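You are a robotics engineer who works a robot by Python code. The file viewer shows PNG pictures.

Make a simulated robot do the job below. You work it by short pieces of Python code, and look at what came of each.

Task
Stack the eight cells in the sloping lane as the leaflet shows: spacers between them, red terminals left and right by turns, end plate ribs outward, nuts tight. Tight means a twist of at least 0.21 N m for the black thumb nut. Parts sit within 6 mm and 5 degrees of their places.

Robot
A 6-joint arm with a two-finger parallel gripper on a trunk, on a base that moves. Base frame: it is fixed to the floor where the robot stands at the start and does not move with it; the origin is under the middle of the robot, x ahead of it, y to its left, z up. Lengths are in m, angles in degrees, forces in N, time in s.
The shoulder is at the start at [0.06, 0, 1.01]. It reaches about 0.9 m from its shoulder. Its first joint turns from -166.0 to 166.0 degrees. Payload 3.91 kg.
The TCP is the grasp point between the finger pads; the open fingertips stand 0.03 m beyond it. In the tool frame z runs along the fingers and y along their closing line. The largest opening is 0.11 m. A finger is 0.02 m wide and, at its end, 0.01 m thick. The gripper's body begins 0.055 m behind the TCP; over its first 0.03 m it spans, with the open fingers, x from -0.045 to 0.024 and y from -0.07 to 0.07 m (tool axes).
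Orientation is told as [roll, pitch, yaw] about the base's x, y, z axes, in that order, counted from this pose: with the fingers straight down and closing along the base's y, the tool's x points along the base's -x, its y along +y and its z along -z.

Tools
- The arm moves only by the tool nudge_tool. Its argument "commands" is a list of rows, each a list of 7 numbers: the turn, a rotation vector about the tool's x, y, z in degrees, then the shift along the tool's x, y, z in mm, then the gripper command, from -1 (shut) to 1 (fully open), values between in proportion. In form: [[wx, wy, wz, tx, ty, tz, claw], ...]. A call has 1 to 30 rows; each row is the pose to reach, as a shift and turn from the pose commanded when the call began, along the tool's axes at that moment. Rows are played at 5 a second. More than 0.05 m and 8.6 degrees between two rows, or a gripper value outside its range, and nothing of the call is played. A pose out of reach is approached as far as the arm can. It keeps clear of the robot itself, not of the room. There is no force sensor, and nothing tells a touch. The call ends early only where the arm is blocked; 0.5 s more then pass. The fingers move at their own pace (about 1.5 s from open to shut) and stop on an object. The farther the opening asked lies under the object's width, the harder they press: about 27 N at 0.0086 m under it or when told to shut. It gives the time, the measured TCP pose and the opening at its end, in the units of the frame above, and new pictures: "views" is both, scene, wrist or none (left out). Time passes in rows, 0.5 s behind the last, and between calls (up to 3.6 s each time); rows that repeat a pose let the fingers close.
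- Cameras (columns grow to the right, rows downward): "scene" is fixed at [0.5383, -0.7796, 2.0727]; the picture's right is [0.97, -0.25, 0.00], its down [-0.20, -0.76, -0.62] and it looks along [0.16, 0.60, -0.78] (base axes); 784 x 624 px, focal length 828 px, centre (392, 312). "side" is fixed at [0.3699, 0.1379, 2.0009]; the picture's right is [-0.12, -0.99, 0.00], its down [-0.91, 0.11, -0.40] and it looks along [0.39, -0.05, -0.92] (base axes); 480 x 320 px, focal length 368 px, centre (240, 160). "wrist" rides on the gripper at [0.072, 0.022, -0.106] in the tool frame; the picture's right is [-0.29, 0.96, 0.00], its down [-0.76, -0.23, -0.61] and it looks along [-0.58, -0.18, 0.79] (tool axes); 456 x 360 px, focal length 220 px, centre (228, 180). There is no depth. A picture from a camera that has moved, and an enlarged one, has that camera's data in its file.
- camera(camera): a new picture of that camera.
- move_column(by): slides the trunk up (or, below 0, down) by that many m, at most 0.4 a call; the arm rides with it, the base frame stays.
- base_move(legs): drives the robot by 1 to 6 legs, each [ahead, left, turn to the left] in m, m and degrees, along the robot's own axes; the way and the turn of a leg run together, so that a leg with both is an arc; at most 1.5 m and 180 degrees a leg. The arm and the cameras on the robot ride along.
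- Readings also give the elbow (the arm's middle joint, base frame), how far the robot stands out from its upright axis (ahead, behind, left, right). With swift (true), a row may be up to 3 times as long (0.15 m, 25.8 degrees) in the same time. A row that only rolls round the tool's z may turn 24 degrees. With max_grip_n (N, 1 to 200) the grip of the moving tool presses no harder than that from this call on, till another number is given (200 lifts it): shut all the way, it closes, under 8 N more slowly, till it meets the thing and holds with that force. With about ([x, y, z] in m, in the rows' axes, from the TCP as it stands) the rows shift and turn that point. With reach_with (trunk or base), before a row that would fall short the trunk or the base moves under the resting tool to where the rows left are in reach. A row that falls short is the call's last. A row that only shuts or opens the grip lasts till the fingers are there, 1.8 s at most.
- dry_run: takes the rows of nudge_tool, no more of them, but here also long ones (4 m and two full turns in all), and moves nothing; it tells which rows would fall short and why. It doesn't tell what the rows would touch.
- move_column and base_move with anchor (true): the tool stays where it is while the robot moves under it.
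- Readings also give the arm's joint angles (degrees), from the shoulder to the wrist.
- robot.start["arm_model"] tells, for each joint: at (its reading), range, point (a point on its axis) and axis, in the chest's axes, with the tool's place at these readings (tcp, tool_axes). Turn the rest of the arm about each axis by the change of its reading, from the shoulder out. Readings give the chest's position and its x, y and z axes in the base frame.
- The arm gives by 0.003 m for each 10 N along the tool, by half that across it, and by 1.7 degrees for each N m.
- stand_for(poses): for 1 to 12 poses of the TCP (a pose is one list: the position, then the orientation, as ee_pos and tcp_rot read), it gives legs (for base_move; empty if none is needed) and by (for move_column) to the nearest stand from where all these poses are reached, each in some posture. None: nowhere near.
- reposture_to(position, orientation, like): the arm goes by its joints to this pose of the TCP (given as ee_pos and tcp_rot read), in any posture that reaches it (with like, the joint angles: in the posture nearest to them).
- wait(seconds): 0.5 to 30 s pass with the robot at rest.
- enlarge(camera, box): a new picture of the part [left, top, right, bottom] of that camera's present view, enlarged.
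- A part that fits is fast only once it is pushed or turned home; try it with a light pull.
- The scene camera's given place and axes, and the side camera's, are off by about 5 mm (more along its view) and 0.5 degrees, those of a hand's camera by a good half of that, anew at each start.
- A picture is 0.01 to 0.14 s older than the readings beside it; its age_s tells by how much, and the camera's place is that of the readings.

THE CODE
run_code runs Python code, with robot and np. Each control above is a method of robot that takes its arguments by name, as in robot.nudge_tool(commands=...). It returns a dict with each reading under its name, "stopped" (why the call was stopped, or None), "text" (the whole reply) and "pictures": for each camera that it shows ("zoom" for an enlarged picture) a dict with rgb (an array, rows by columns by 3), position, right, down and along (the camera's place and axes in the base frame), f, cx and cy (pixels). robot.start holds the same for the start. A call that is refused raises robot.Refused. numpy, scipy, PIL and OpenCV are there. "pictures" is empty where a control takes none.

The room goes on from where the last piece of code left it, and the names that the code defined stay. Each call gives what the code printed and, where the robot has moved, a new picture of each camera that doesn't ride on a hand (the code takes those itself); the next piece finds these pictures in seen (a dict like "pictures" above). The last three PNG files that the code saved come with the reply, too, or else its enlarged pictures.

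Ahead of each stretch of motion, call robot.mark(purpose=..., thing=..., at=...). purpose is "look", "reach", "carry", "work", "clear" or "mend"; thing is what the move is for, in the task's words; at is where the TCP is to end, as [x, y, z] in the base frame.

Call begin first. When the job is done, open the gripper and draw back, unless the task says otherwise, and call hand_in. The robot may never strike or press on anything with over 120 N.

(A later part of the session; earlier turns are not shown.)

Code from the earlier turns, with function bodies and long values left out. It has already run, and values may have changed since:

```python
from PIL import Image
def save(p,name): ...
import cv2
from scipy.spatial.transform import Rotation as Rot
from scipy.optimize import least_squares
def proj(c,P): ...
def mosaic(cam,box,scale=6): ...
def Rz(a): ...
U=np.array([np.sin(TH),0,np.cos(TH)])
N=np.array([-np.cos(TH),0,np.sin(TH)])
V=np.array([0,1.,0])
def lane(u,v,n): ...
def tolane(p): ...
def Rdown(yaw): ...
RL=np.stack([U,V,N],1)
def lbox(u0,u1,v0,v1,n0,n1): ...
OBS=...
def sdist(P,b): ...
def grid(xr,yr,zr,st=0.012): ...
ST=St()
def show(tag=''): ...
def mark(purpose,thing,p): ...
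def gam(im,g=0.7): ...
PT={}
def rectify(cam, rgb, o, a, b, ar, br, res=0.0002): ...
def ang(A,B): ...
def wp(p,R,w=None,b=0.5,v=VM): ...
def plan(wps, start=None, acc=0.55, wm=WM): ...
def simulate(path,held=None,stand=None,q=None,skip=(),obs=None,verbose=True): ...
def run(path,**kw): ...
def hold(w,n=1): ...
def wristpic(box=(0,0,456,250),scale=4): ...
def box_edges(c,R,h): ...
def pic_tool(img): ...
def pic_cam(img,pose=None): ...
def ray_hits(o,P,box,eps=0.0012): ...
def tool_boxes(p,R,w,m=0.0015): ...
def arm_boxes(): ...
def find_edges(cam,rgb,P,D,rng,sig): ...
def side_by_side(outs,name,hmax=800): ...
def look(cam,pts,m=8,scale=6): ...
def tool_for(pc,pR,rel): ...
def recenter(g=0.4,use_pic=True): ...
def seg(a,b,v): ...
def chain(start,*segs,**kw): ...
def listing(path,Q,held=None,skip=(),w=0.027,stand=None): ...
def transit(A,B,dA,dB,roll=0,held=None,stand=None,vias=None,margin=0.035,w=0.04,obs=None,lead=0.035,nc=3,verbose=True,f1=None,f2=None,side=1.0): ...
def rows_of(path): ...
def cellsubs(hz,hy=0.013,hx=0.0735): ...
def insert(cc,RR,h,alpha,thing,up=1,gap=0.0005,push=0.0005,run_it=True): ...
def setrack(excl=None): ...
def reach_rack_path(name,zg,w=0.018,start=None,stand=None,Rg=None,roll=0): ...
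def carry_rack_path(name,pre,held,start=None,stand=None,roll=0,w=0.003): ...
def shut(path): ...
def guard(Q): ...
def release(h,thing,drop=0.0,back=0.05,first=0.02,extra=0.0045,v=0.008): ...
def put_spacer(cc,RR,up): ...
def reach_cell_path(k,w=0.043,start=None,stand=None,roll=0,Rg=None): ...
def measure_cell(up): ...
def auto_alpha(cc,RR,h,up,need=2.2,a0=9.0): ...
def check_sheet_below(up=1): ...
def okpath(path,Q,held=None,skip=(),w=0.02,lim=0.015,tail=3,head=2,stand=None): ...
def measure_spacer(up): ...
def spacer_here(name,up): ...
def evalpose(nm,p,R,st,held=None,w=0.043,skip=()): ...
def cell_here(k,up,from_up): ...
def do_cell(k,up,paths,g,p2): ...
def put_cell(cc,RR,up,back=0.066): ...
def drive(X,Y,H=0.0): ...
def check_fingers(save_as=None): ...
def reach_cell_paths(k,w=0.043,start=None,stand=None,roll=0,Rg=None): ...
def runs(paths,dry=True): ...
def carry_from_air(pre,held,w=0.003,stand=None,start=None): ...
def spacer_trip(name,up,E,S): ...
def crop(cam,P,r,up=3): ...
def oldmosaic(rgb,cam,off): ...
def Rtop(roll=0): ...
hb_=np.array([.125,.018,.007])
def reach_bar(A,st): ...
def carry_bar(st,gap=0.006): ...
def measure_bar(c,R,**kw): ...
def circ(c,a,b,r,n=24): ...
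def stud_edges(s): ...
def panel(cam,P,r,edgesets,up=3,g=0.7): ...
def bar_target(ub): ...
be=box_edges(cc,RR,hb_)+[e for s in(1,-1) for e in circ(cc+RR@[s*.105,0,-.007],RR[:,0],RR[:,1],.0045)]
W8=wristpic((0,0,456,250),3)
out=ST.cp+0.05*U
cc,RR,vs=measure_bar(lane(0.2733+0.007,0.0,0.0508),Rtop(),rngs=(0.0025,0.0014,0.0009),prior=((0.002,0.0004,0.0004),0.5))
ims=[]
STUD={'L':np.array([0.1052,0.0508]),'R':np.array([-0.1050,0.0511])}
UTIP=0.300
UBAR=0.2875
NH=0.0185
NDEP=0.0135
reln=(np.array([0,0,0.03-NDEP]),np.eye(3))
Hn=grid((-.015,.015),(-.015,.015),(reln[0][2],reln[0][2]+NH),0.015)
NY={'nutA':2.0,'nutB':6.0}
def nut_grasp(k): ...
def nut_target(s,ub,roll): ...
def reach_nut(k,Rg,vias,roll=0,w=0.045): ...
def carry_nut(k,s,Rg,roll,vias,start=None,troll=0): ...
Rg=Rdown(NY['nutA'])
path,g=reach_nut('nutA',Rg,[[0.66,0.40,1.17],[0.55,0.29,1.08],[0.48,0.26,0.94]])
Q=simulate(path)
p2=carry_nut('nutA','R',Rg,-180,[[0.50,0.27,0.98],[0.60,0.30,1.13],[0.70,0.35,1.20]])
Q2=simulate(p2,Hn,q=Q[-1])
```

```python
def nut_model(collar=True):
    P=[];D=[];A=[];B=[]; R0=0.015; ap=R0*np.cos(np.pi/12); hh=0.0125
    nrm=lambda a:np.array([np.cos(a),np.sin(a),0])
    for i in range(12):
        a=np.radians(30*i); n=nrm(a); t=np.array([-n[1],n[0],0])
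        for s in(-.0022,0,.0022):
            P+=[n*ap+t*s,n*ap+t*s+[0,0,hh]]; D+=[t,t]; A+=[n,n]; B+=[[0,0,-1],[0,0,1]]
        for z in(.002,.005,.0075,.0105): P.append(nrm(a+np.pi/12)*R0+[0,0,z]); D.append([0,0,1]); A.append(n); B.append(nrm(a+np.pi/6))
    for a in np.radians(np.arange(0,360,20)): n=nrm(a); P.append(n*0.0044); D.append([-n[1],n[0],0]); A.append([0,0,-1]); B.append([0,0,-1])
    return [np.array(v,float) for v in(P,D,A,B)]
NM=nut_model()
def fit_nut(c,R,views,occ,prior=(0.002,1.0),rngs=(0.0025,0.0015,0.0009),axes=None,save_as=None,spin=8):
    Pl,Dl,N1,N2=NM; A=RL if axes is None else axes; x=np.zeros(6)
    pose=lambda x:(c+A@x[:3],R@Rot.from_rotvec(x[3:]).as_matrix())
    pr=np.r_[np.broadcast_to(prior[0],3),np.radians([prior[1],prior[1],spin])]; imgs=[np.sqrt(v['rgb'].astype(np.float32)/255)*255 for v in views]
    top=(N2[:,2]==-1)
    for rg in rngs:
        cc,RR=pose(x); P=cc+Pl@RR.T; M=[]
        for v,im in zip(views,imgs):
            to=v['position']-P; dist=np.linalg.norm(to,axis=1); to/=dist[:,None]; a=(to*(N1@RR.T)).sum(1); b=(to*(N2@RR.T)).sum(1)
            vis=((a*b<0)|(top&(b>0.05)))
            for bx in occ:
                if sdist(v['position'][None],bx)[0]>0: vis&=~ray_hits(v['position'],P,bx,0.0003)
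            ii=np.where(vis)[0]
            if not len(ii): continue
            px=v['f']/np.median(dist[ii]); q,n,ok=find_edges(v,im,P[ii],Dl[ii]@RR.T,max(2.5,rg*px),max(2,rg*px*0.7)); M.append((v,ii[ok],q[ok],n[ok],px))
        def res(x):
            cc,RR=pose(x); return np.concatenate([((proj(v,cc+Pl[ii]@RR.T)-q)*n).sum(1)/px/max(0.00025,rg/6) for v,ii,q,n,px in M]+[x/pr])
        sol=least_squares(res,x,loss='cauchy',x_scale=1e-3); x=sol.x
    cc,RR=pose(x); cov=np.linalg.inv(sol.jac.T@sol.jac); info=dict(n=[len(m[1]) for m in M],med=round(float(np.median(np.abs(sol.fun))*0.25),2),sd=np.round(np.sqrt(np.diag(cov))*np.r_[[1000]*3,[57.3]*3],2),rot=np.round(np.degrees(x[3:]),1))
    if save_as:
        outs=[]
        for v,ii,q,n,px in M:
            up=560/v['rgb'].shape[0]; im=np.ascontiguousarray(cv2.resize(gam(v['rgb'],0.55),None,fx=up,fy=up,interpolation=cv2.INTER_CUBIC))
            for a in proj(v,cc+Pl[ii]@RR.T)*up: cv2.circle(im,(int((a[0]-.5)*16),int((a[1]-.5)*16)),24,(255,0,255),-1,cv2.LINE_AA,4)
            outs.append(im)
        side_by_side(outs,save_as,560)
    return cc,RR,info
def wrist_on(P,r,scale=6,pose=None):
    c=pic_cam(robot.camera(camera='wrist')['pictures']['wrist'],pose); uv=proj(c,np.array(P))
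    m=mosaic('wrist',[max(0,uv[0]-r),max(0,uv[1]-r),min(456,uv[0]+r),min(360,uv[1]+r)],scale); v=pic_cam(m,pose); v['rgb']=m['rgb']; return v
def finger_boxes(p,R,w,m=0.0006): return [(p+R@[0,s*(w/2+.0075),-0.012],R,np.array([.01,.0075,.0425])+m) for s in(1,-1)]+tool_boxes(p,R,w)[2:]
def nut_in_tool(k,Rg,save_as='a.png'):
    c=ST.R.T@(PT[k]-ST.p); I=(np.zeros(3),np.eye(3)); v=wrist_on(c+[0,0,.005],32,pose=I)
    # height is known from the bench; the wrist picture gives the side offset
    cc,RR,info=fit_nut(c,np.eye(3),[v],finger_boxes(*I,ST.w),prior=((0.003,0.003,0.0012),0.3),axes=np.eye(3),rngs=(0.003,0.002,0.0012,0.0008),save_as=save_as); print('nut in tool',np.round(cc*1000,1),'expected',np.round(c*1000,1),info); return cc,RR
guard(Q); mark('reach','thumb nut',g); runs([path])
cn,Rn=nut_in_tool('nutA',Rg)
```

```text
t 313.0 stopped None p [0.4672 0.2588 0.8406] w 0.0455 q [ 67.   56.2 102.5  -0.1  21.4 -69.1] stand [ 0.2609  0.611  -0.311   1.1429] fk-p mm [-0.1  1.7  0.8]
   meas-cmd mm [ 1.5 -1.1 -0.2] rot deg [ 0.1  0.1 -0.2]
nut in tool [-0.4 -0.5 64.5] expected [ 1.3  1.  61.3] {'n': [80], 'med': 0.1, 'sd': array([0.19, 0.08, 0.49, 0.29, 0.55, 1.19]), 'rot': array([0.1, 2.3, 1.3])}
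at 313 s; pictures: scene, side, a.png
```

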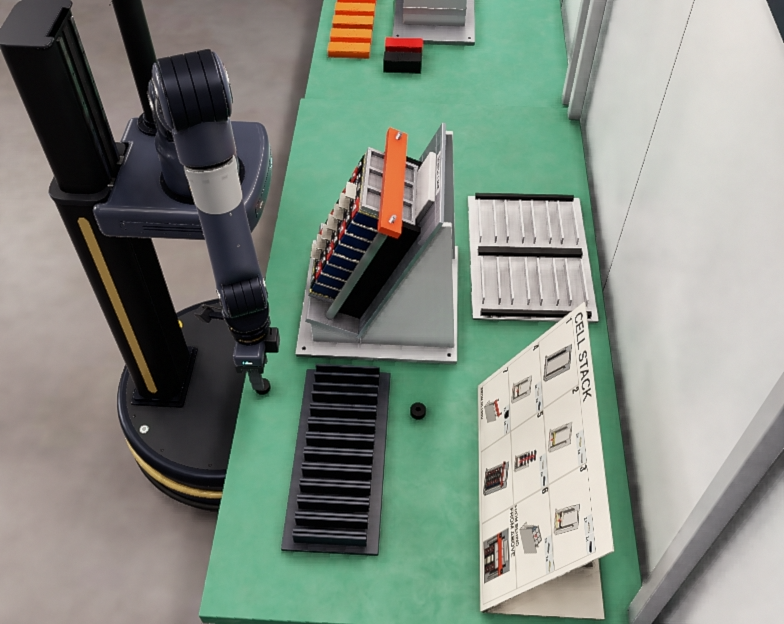

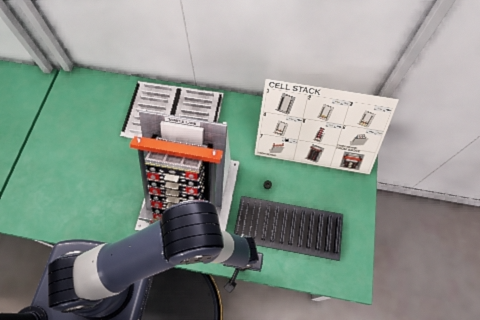

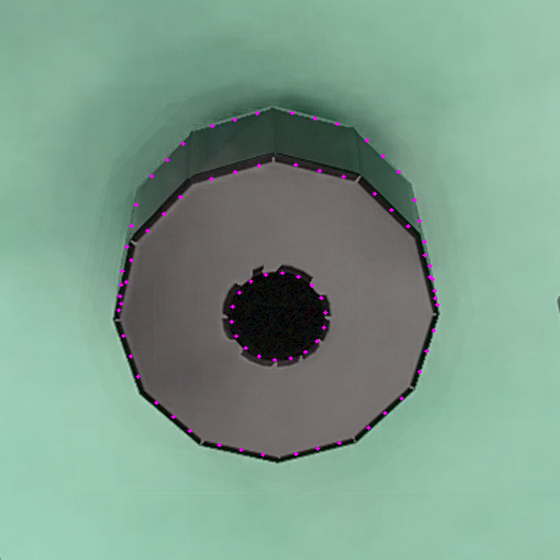

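```python
import inspect
show(); print(ST.cp,ST.cw,ang(ST.cR,Rg)); print('g',nut_grasp('nutA'), PT['nutA'], PT['nutB']); print(reln); print(len(p2)); print(NY)
print(ST.r['text'])
```

```text
t 313.0 stopped None p [0.4672 0.2588 0.8406] w 0.0455 q [ 67.   56.2 102.5  -0.1  21.4 -69.1] stand [ 0.2609  0.611  -0.311   1.1429] fk-p mm [-0.1  1.7  0.8]
   meas-cmd mm [ 1.5 -1.1 -0.2] rot deg [ 0.1  0.1 -0.2]
[0.4657 0.2599 0.8408] 0.045 6.6739021922800804e-15
g [0.4657 0.2599 0.7958] [0.4657 0.2599 0.7793] [0.7572 0.2222 0.7793]
(array([0.    , 0.    , 0.0165]), array([[1., 0., 0.],
       [0., 1., 0.],
       [0., 0., 1.]]))
16
{'nutA': 2.0, 'nutB': 6.0}
time_s: 313.0
ee_pos: [0.5238, 0.1045, 0.8406]
tcp_rot: [0.1, 0.1, -15.9]
width: 0.0455
joint angles: [67.0, 56.2, 0.0, 102.5, -0.1, 21.4, -69.1]
elbow: [0.5188, 0.2022, 1.3688]
joints allow a turn about the tool's z of: [240.0, -100.0]
trunk travel left (down, up): [-0.583, 0.007]
robot x, y, heading: [0.4336, 0.5034, -18.3]
stands out: [0.296, 0.296, 0.296, 0.407]
chest position: [0.4343, 0.5028, 1.1429]
chest axes: [[0.951, -0.3092, -0.0002], [0.3092, 0.951, 0.0006], [0.0, -0.0006, 1.0]]
at 313 s; pictures: none, as the robot has not moved
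```

```python
g=nut_grasp('nutA')
mark('reach','thumb nut',g)
A=(ST.cp,ST.cR,ST.cw); B=(g+[-0.0004,0.0002,0],Rg,0.04)
pth=shut(chain(A,seg(A,B,0.016)))
print(len(pth)); run(pth)
I=(np.zeros(3),np.eye(3))
v=wrist_on(reln[0]+[0,0,.005],55,pose=I)
cc,RR,info=fit_nut(reln[0],np.eye(3),[v],finger_boxes(*I,ST.w),prior=((0.003,0.002,0.001),0.5),axes=np.eye(3),rngs=(0.003,0.002,0.0012,0.0008),save_as='a.png'); print(np.round(cc*1000,2),info)
Image.fromarray(gam(v['rgb'],0.5)).save('b.png')
```

```text
6
 t 314.7 stopped None p [0.4653 0.2599 0.7949] w 0.0277 q [ 67.2  63.5  99.8  -0.1  17.  -69.3] stand [ 0.2609  0.6109 -0.311   1.1429] fk-p mm [0.5 0.4 1.8]
   meas-cmd mm [-0.  -0.2 -0.9] rot deg [ 0.4   0.11 -0.1 ]
[-0.19  0.15 16.8 ] {'n': [54], 'med': 0.06, 'sd': array([0.22, 0.12, 0.42, 0.45, 0.5 , 1.65]), 'rot': array([0.1, 1.7, 1.4])}
at 315 s; pictures: scene, side, a.png, b.png
```

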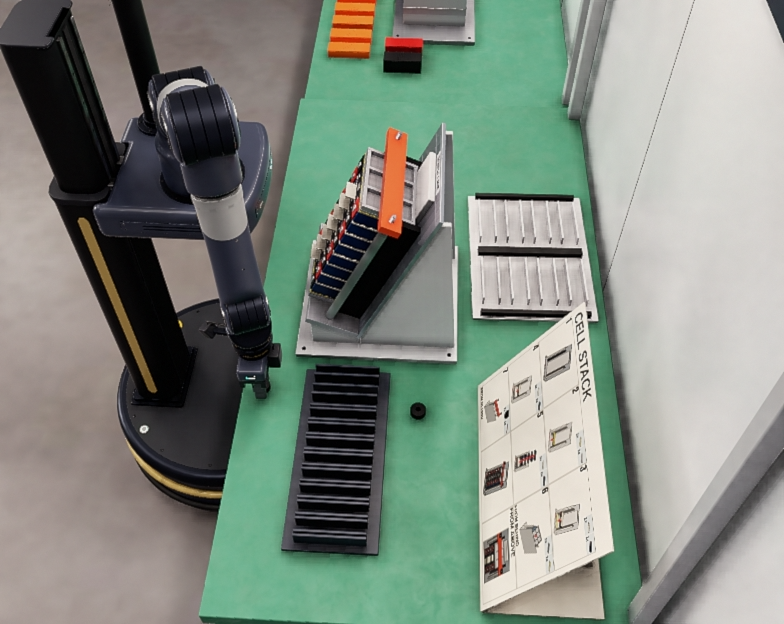

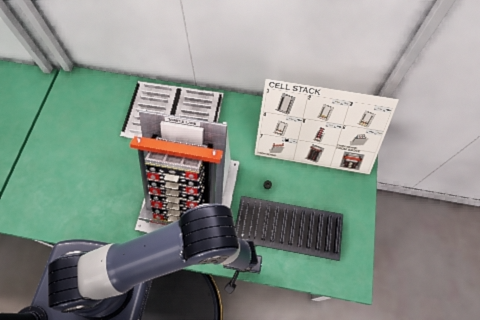

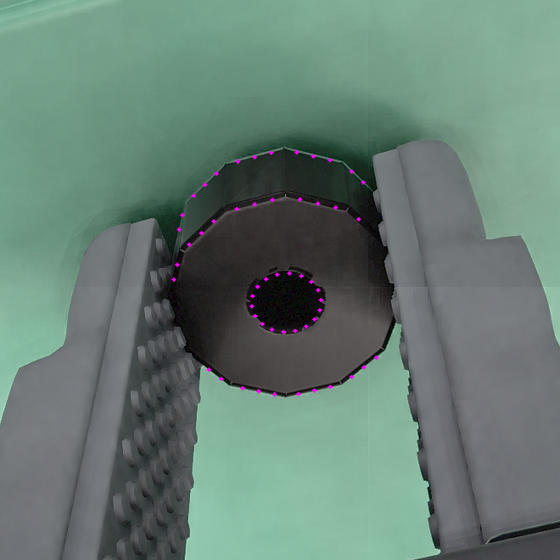

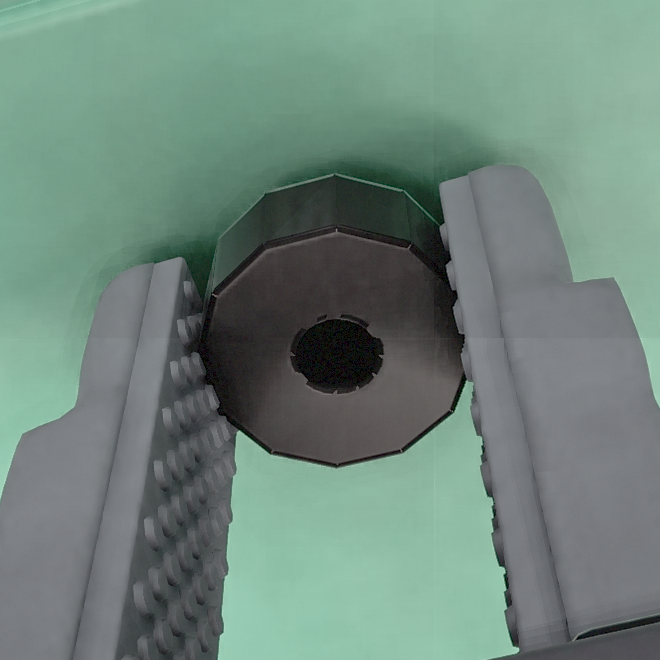

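```python
rel_A=(np.array([-0.0002,0.0001,0.0165]),np.eye(3))
p2=carry_nut('nutA','R',Rg,-225,[[0.50,0.27,0.98],[0.60,0.30,1.13],[0.70,0.35,1.20]],start=(ST.cp,ST.cR,0.0))
Q=simulate(p2,held=Hn); listing(p2,Q,Hn,w=0.029)
print(list(OBS.keys()))
for s in 'RL':
    pth=[(*tool_for(*nut_target(s,UBAR,r),reln),0.04) for r in np.arange(-240,121,15)]
    Q2=simulate(pth,q=Q[-1]); print(s,np.round(Q2[0]),np.round(Q2[-1]))
print(robot.dry_run(commands=rows_of(p2))['text'])
```

```text
vias [[0.549, 0.222, 0.974], [0.599, 0.301, 1.027], [0.661, 0.289, 1.191]] f [0.32 0.51 0.76 0.25 0.5  0.75] length 0.521 cost 9.8 side tilt 17
20 rows; q min [  25.   37.   57.  -10.   18. -160.] max [ 67.  61. 101.  -0. 104. -70.] step [3. 5. 5. 1. 8. 6.] end [  25.   41.   63.  -10.   99. -160.]
  clear {'fing': (0.009, 'studR', 19), 'held': (0.004, 'studR', 19)}
[0.465 0.26  0.812] [ 67.  61. 101.  -0.  18. -70.] ('held', (0.017, 'table'))
[0.474 0.256 0.846] [ 66.  56. 101.  -0.  24. -73.] ('held', (0.047, 'rackbase'))
[0.49  0.251 0.877] [ 64.  52.  98.  -0.  32. -79.] ('held', (0.053, 'rackbase'))
[0.506 0.247 0.904] [ 62.  50.  96.  -1.  39. -85.] ('held', (0.073, 'rackbase'))
[0.522 0.245 0.928] [ 60.  48.  93.  -1.  46. -90.] ('held', (0.097, 'rackbase'))
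[0.538 0.245 0.952] [ 58.  46.  90.  -2.  52. -96.] ('upper', (0.108, 'mast'))
[0.554 0.25  0.975] [  56.   45.   87.   -2.   58. -101.] ('upper', (0.108, 'mast'))
[0.571 0.261 0.997] [  53.   43.   86.   -3.   63. -106.] ('body', (0.099, 'bar'))
[0.587 0.275 1.021] [  50.   41.   84.   -3.   68. -111.] ('body', (0.075, 'bar'))
[0.603 0.287 1.049] [  47.   39.   82.   -4.   74. -116.] ('body', (0.057, 'bar'))
[0.619 0.293 1.081] [  44.   38.   77.   -5.   80. -122.] ('body', (0.061, 'bar'))
[0.634 0.297 1.113] [  42.   37.   73.   -6.   87. -128.] ('fing', (0.059, 'bar'))
[0.651 0.303 1.14 ] [  40.   37.   68.   -6.   93. -135.] ('fing', (0.048, 'bar'))
[0.668 0.313 1.159] [  37.   38.   64.   -7.   97. -141.] ('fing', (0.038, 'bar'))
[0.685 0.327 1.172] [  34.   39.   61.   -8.  100. -146.] ('held', (0.035, 'bar'))
[0.703 0.345 1.177] [  31.   39.   59.   -9.  103. -151.] ('held', (0.035, 'studR'))
[0.72  0.365 1.177] [  27.   40.   57.  -10.  104. -156.] ('held', (0.033, 'studR'))
[0.729 0.381 1.166] [  25.   41.   58.  -10.  102. -160.] ('held', (0.027, 'studR'))
[0.725 0.383 1.153] [  25.   41.   61.  -10.  100. -160.] ('held', (0.013, 'studR'))
[0.721 0.383 1.145] [  25.   41.   63.  -10.   99. -160.] ('held', (0.004, 'studR'))
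['table', 'wall', 'back', 'white', 'foot', 'gL', 'gR', 'rodL', 'rodR', 'studL', 'studR', 'gusL', 'gusR', 'leaflet', 'stack', 'tray', 'rackbase', 'stacktabs', 'baseplate', 'bar']
25 rows; q min [  25.   41.   66.  -10.   96. -175.] max [ 25.  41.  66. -10.  96. 185.] step [ 0.  0.  3.  0.  3. 15.] end [ 25.  41.  66. -10.  96. 185.]
  JOINT LIMIT
  clear {'body': (0.037, 'back', 1), 'fing': (0.004, 'bar', 0)}
R [  25.   41.   66.  -10.   96. -175.] [ 25.  41.  66. -10.  96. 185.]
25 rows; q min [   2.   33.   78.   -1.   93. -152.] max [  2.  33.  78.  -1.  93. 208.] step [23.  8. 15.  9.  5. 15.] end [  2.  33.  78.  -1.  93. 208.]
  JOINT LIMIT
  clear {'body': (0.037, 'back', 1), 'fing': (0.004, 'bar', 0)}
L [   2.   33.   78.   -1.   93. -152.] [  2.  33.  78.  -1.  93. 208.]
every row is in reach
at 315 s; pictures: scene, side
```

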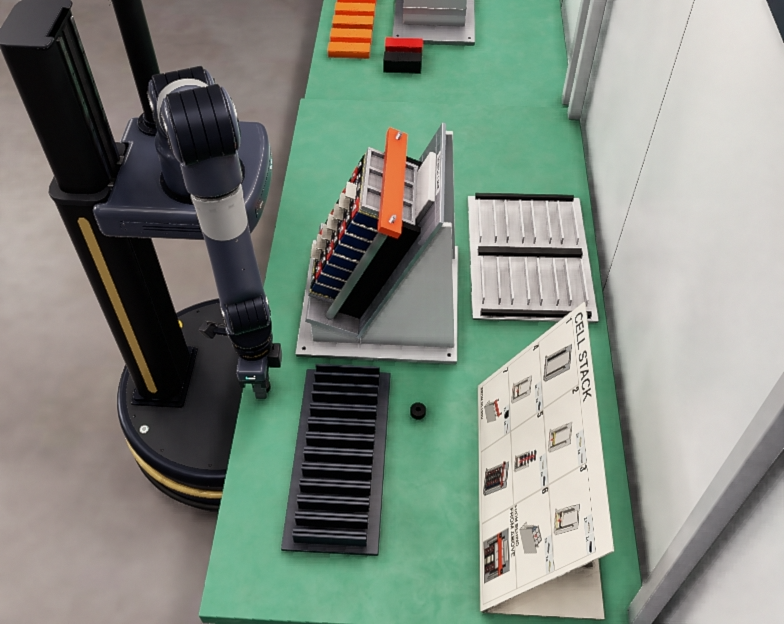

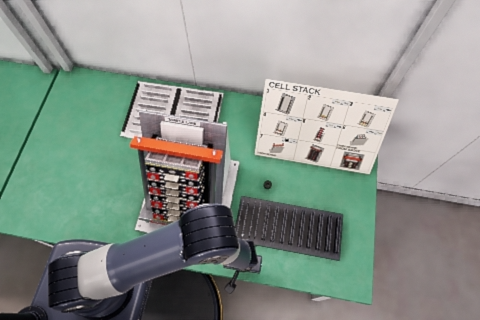

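```python
mark('carry','thumb nut',p2[-1][0])
run(p2)
def nut_pose(rel=None):
    rel=rel or reln; return ST.p+ST.R@rel[0],ST.R@rel[1]
def nut_meas(c,R,occ=None,r=16,prior=(0.002,0.7),name='a.png',spin=8,rngs=(0.0025,0.0015,0.0009)):
    views=[look(cam,[c+R[:,2]*0.009],r if cam=='scene' else r*0.6) for cam in('scene','side')]
    occ=(finger_boxes(ST.p,ST.R,ST.w)+arm_boxes(ST.q,ST.stand)) if occ is None else occ
    cc,RR,info=fit_nut(c,R,views,occ,prior=prior,save_as=name,spin=spin,rngs=rngs)
    print('nut top (u,v,n) mm',np.round(np.array(tolane(cc))*1000,2),'from',np.round(np.array(tolane(c))*1000,2),info)
    return cc,RR,views
c,R=nut_pose()
ims=[panel(cam,c+R[:,2]*0.012,24 if cam=='scene' else 14,[],up=2) for cam in('scene','side')]
side_by_side(ims,'b.png',600)
v=wrist_on(reln[0]+[0,0,.02],75,scale=5,pose=I); Image.fromarray(gam(v['rgb'],0.6)).save('c.png')
```

```text
t 319.2 stopped None p [0.7216 0.382  1.1451] w 0.0276 q [  25.1   41.    61.8   -9.8   99.  -159.8] stand [ 0.2602  0.6119 -0.3055  1.1421] fk-p mm [0.8 0.4 0.2]
   meas-cmd mm [ 0.4 -0.6 -0.2] rot deg [ 0.31 -0.02 -0.49]
at 319 s; pictures: scene, side, b.png, c.png
```

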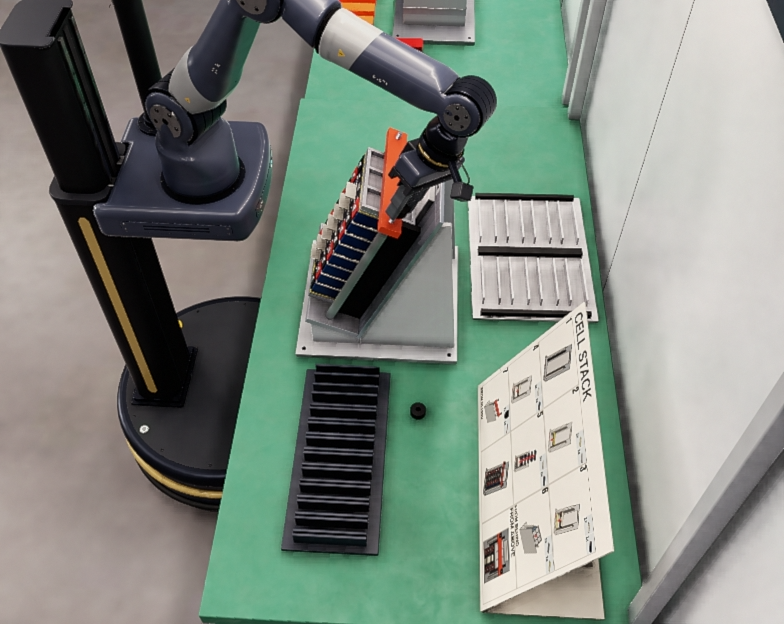

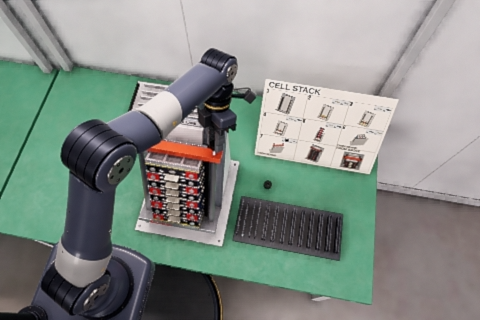

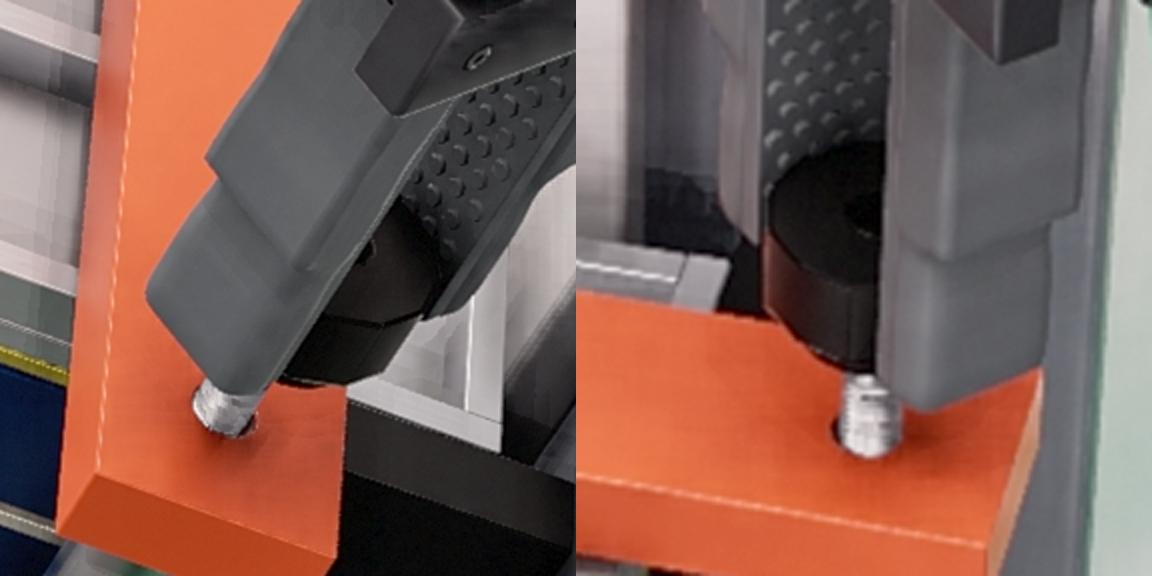

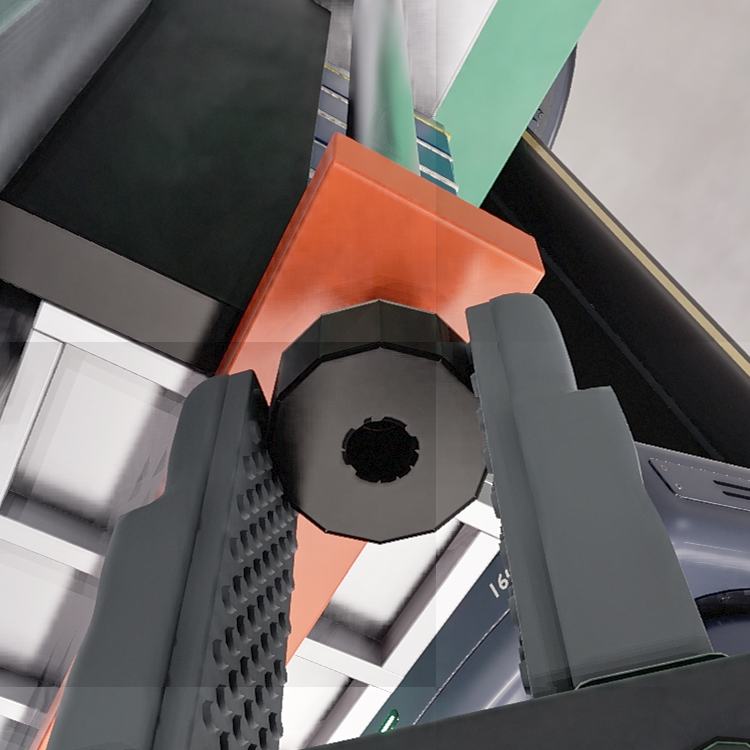

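```python
def nut_meas(c,R,occ=None,r=16,prior=(0.002,0.7),name='a.png',spin=8,rngs=(0.0025,0.0015,0.0009)):
    views=[look(cam,[c+R[:,2]*0.009],r if cam=='scene' else r*0.6) for cam in('scene','side')]
    occ=(finger_boxes(ST.p,ST.R,ST.w)+arm_boxes()) if occ is None else occ
    cc,RR,info=fit_nut(c,R,views,occ,prior=prior,save_as=name,spin=spin,rngs=rngs)
    print('nut top (u,v,n) mm',np.round(np.array(tolane(cc))*1000,2),'bottom',np.round(np.array(tolane(cc+RR[:,2]*NH))*1000,2),'from',np.round(np.array(tolane(c))*1000,2),info)
    return cc,RR,views
c,R=nut_pose()
cc,RR,views=nut_meas(c,R,spin=2)
print('target',np.array(tolane(nut_target('R',UTIP+0.005,-225)[0]))*1000)
v=wrist_on(reln[0]+[0,0,.005],45,pose=I)
c2,R2,info=fit_nut(reln[0],np.eye(3),[v],finger_boxes(*I,ST.w),prior=((0.003,0.002,0.001),0.5),axes=np.eye(3),rngs=(0.003,0.002,0.0012,0.0008),save_as='b.png'); print(np.round(c2*1000,2),info)
```

```text
nut top (u,v,n) mm [ 324.52 -105.3    50.16] bottom [ 306.02 -105.27   50.2 ] from [ 323.53 -105.46   50.65] {'n': [25, 34], 'med': 0.18, 'sd': array([0.21, 0.14, 0.17, 0.99, 0.52, 2.17]), 'rot': array([-0.5,  0.1,  3.1])}
target [ 323.5 -105.    51.1]
[-0.01  0.08 16.68] {'n': [55], 'med': 0.07, 'sd': array([0.22, 0.11, 0.42, 0.53, 0.55, 1.72]), 'rot': array([-0.2,  1.7,  1.8])}
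at 319 s; pictures: a.png, b.png
```

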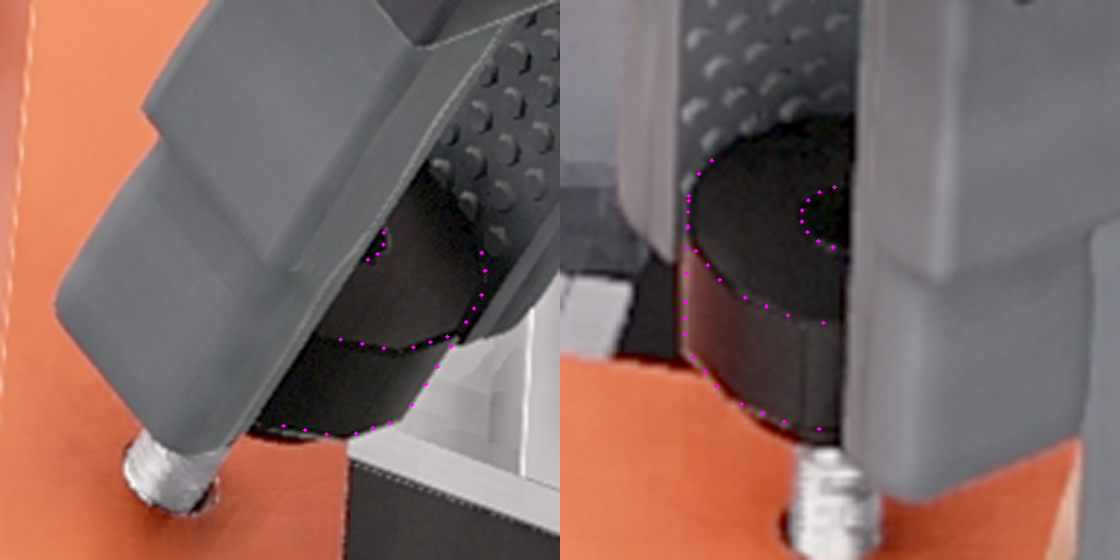

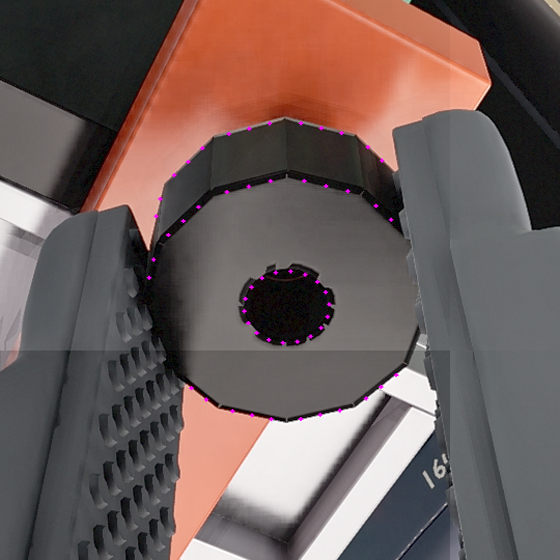

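```python
A=(ST.cp,ST.cR,0.0)
d=V*0.0003+N*0.0008
B1=(ST.cp+d-U*0.003,ST.cR,0.0); B2=(ST.cp+d-U*0.0085,ST.cR,0.0)
mark('carry','thumb nut',B2[0])
pth=[B1,(ST.cp+d-U*0.006,ST.cR,0.0),(ST.cp+d-U*0.0078,ST.cR,0.0),B2]
run(pth)
c,R=nut_pose(); cc,RR,views=nut_meas(c,R,spin=2)
def nut_wrist(name='b.png',c0=None):
    c0=reln[0] if c0 is None else c0
    v=wrist_on(c0+[0,0,.005],45,pose=I)
    c2,R2,info=fit_nut(c0,np.eye(3),[v],finger_boxes(*I,ST.w),prior=((0.003,0.002,0.001),0.5),axes=np.eye(3),rngs=(0.003,0.002,0.0012,0.0008),save_as=name); print('nut in tool',np.round(c2*1000,2),info); return c2,R2,v
c2,R2,v=nut_wrist()
```

```text
t 320.9 stopped None p [0.7175 0.3819 1.1364] w 0.0276 q [  25.3   40.6   63.8   -9.9   97.4 -159.7] stand [ 0.2602  0.6119 -0.3055  1.1421] fk-p mm [-0.6  0.7  1.6]
   meas-cmd mm [ 0.5 -0.9 -1.4] rot deg [ 0.31 -0.02 -0.49]
nut top (u,v,n) mm [ 314.64 -104.6    50.58] bottom [ 296.14 -104.97   50.56] from [ 313.92 -105.51   50.81] {'n': [23, 35], 'med': 0.11, 'sd': array([0.14, 0.12, 0.15, 0.81, 0.5 , 1.61]), 'rot': array([-1.2,  1.1,  1.8])}
nut in tool [ 0.16 -0.22 16.72] {'n': [56], 'med': 0.08, 'sd': array([0.23, 0.12, 0.42, 0.82, 0.64, 1.7 ]), 'rot': array([-2. ,  0.8,  0.5])}
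at 321 s; pictures: scene, side, a.png, b.png
```

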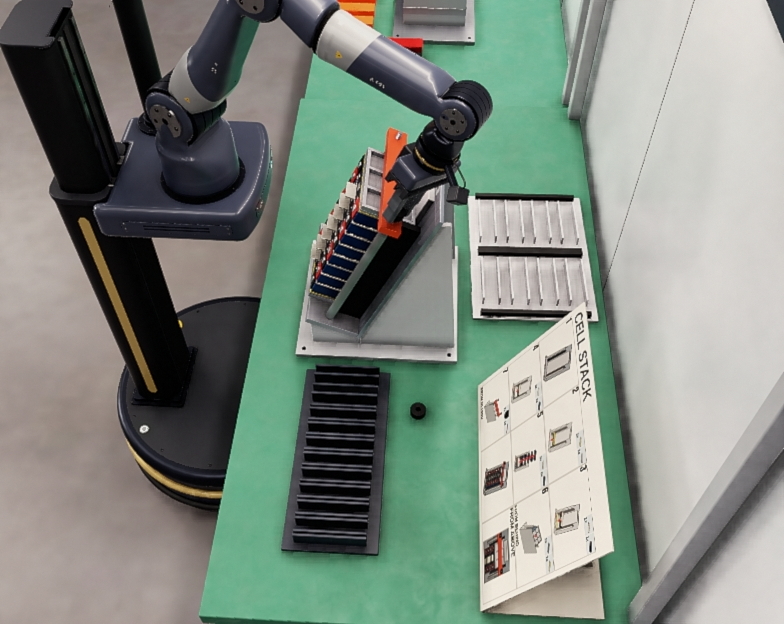

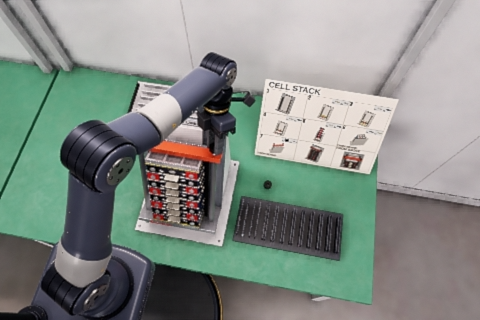

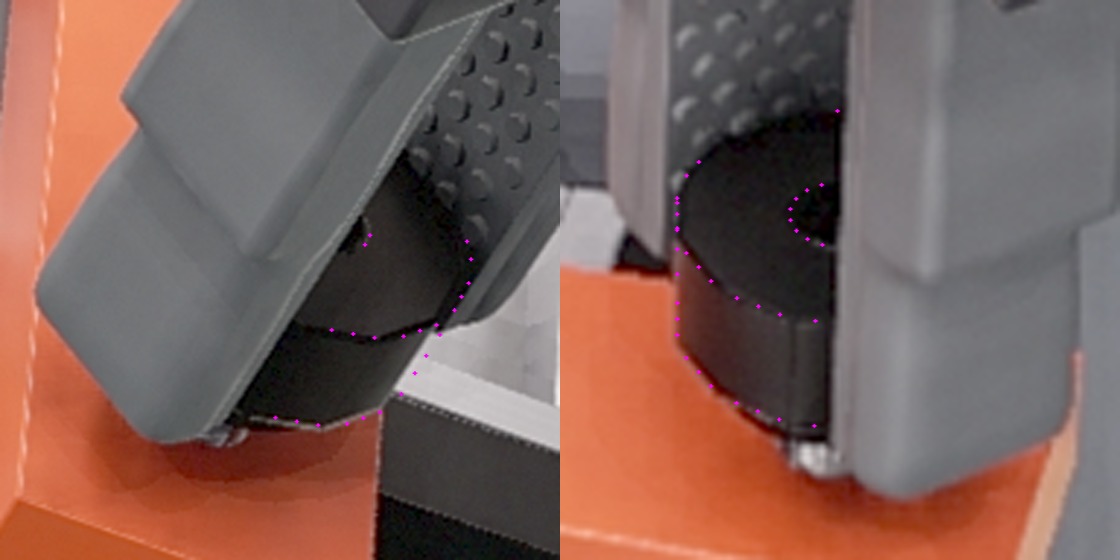

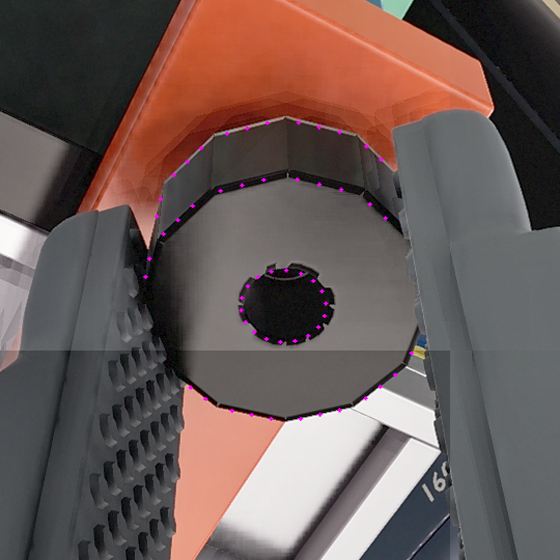

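```python
p0=ST.cp.copy()
mark('carry','thumb nut',p0-U*0.0025)
run([(p0-U*0.0015+N*0.0002,ST.cR,0.0),(p0-U*0.0025+N*0.0003,ST.cR,0.0)])
c,R=nut_pose(); cc,RR,views=nut_meas(c,R,spin=2)
c2,R2,v2=nut_wrist()
```

```text
t 321.6 stopped None p [0.7165 0.3823 1.1348] w 0.0276 q [  25.4   40.6   64.2   -9.9   97.  -159.7] stand [ 0.2602  0.6118 -0.311   1.1421] fk-p mm [-0.6 -0.2  1. ]
   meas-cmd mm [ 0.8 -0.6 -0.9] rot deg [ 0.31 -0.02 -0.49]
nut top (u,v,n) mm [ 312.54 -105.12   50.93] bottom [ 294.04 -105.36   51.  ] from [ 312.02 -105.11   51.13] {'n': [25, 31], 'med': 0.14, 'sd': array([0.14, 0.11, 0.15, 1.17, 0.71, 1.73]), 'rot': array([-1.2,  0.6,  2.5])}
nut in tool [ 0.18 -0.26 16.7 ] {'n': [56], 'med': 0.07, 'sd': array([0.22, 0.11, 0.42, 0.78, 0.61, 1.67]), 'rot': array([-2.1,  0.8,  0.6])}
at 322 s; pictures: scene, side, a.png, b.png
```

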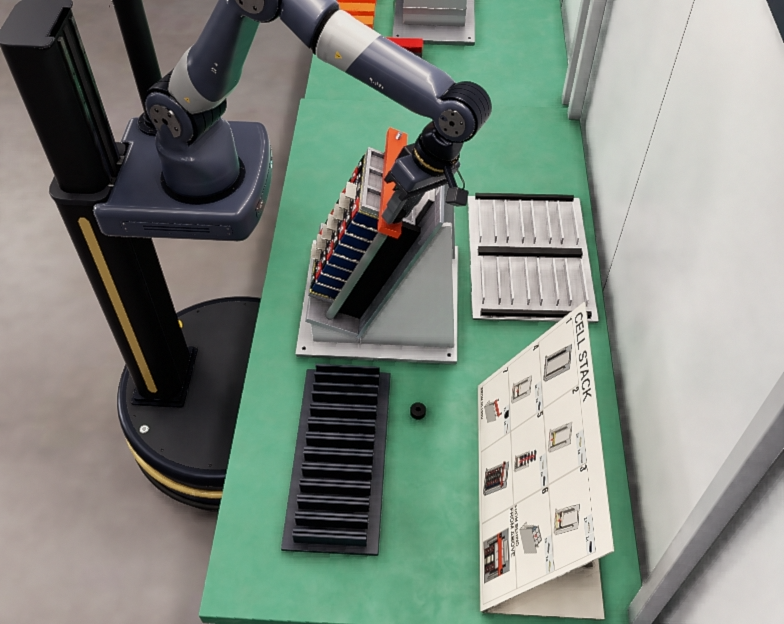

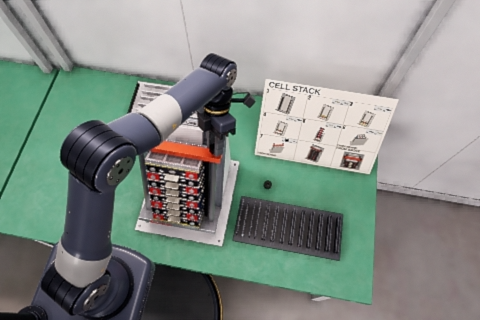

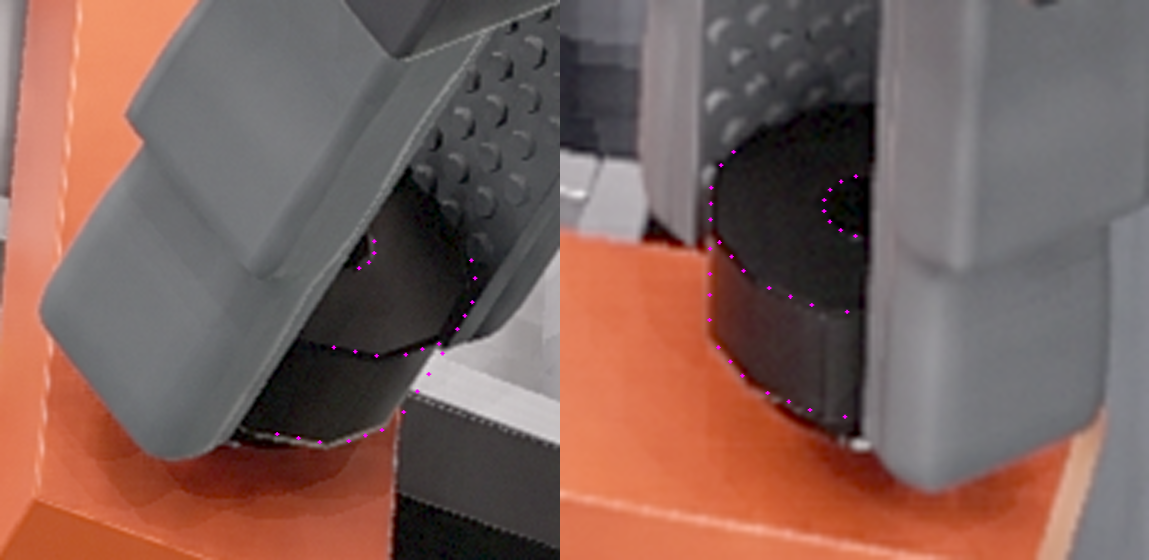

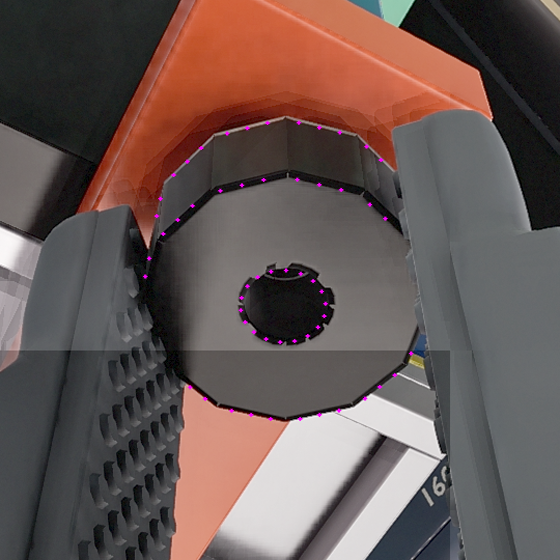

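```python
p0=ST.cp.copy()
mark('work','thumb nut',p0-U*0.002)
run([(p0-U*0.0012,ST.cR,0.0),(p0-U*0.002,ST.cR,0.0)])
c,R=nut_pose(); cc,RR,views=nut_meas(c,R,spin=2)
c2,R2,v2=nut_wrist()
print('cmd nut top',np.round(np.array(tolane(ST.cp+ST.cR@reln[0]))*1000,2))
```

```text
t 322.3 stopped None p [0.7162 0.3827 1.1343] w 0.027 q [  25.4   40.6   64.5  -10.    96.7 -159.6] stand [ 0.2605  0.6118 -0.3055  1.1421] fk-p mm [-0.7 -0.6 -0.1]
   meas-cmd mm [ 1.3 -0.2  0.5] rot deg [ 0.18 -0.02 -0.46]
nut top (u,v,n) mm [ 311.   -105.22   51.01] bottom [ 292.51 -105.5    50.68] from [ 311.44 -104.83   51.22] {'n': [24, 28], 'med': 0.16, 'sd': array([0.19, 0.12, 0.17, 0.69, 0.87, 2.23]), 'rot': array([-0.2,  1.4,  5.3])}
nut in tool [ 0.15  0.06 16.82] {'n': [55], 'med': 0.07, 'sd': array([0.22, 0.11, 0.43, 0.51, 0.52, 1.64]), 'rot': array([-0.2,  2.1,  7.2])}
cmd nut top [ 310.5 -104.7   52.2]
at 322 s; pictures: scene, side, a.png, b.png
```

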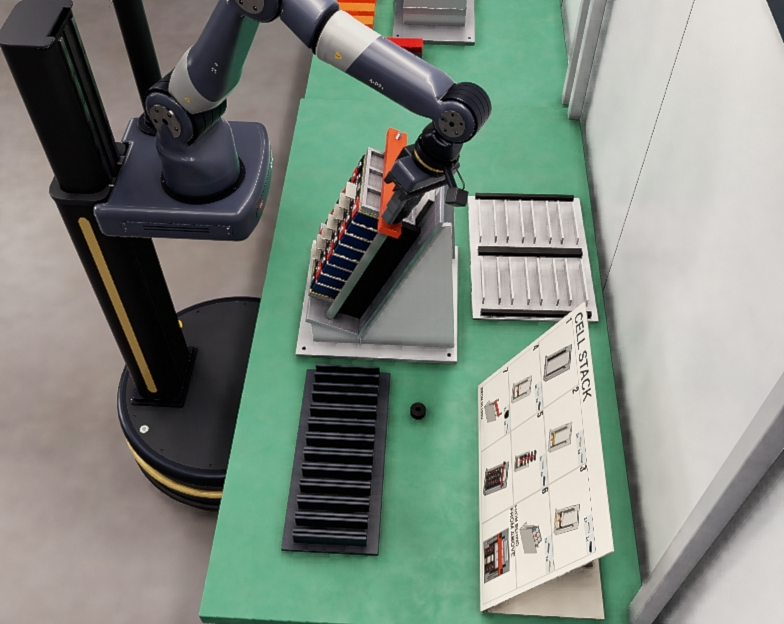

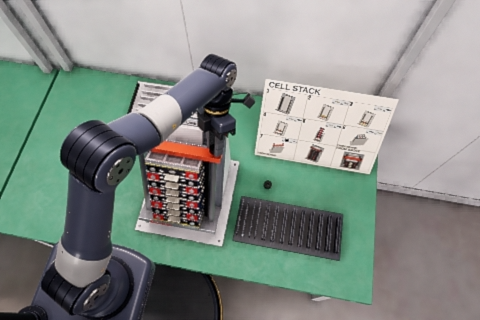

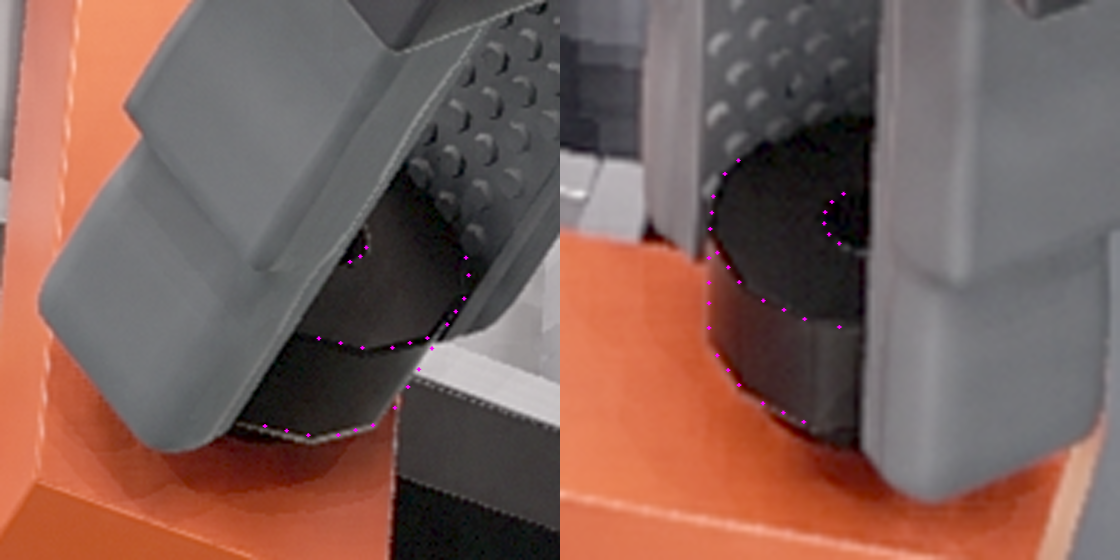

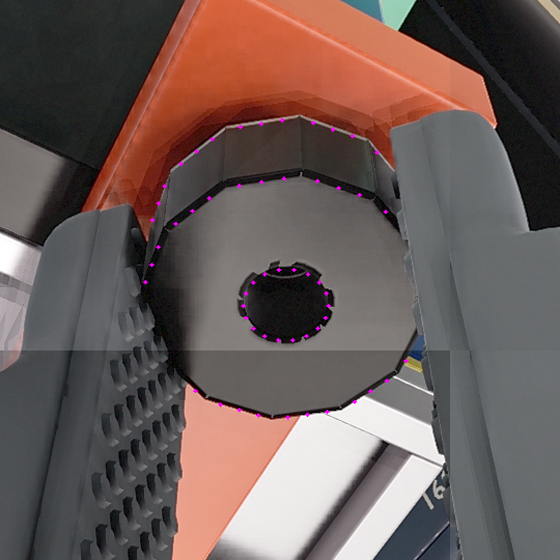

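```python
def roll_prof(total,vmax=23.5,a=9.0):
    # eased steps (degrees a row) that sum to total
    T=abs(total)
    for n in range(1,60):
        s=np.minimum(vmax,np.minimum(a*(np.arange(n)+1),a*(n-np.arange(n))))
        if s.sum()>=T: break
    return np.sign(total)*np.cumsum(s*T/s.sum())
def roll_path(total,shift=np.zeros(3),w=0.0,start=None,**kw):
    p0,R0=start or (ST.cp,ST.cR); an=roll_prof(total,**kw)
    return [(p0+shift*a/total,R0@Rz(np.radians(a)),w) for a in an]
pth=roll_path(324,-U*0.001-N*0.0003)
rw=rows_of(pth); print(np.round(np.array(rw)[:,[2,5]],2).tolist())
print(robot.dry_run(commands=rw)['text'])
mark('work','thumb nut',pth[-1][0])
try:
    run(pth)
except robot.Refused as e:
    print('refused',e)
c,R=nut_pose(); cc,RR,views=nut_meas(c,R,spin=8)
c2,R2,v2=nut_wrist()
print('cmd nut top',np.round(np.array(tolane(ST.cp+ST.cR@reln[0]))*1000,2))
```

```text
[[8.68, 0.03], [26.04, 0.08], [48.7, 0.15], [71.36, 0.22], [94.02, 0.29], [116.68, 0.36], [139.34, 0.43], [162.0, 0.5], [184.66, 0.57], [207.32, 0.64], [229.98, 0.71], [252.64, 0.78], [-84.7, 0.85], [-62.04, 0.92], [-44.68, 0.97], [-36.0, 1.0]]
would fall short: row 13, 14, 15, 16 (row 13: joint 6 at its end (1 is at the shoulder); short by 0.001 m and 71.0 degrees; another posture of the arm reaches the last pose; with reach_with the robot looks for a place from which the rows are in reach)
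 t 325.9 stopped None p [0.7154 0.3828 1.1334] w 0.0268 q [ 25.3  40.7  64.6 -10.1  96.6 164.1] stand [ 0.2602  0.6119 -0.311   1.1421] fk-p mm [-0.2 -0.2 -0.5]
   meas-cmd mm [ 0.6 -0.1  0.6] rot deg [ 0.19  0.13 -0.04]
nut top (u,v,n) mm [ 310.18 -105.4    51.16] bottom [ 291.68 -105.46   51.26] from [ 310.29 -104.71   51.61] {'n': [20, 50], 'med': 0.18, 'sd': array([0.17, 0.12, 0.14, 0.79, 0.54, 2.15]), 'rot': array([-0.4, -0.3,  7.4])}
nut in tool [ 1.03  0.27 16.01] {'n': [54], 'med': 0.09, 'sd': array([0.25, 0.12, 0.48, 0.42, 0.56, 1.75]), 'rot': array([ 0. , -0.5,  6.1])}
cmd nut top [ 309.5 -104.7   51.9]
at 326 s; pictures: scene, side, a.png, b.png
```

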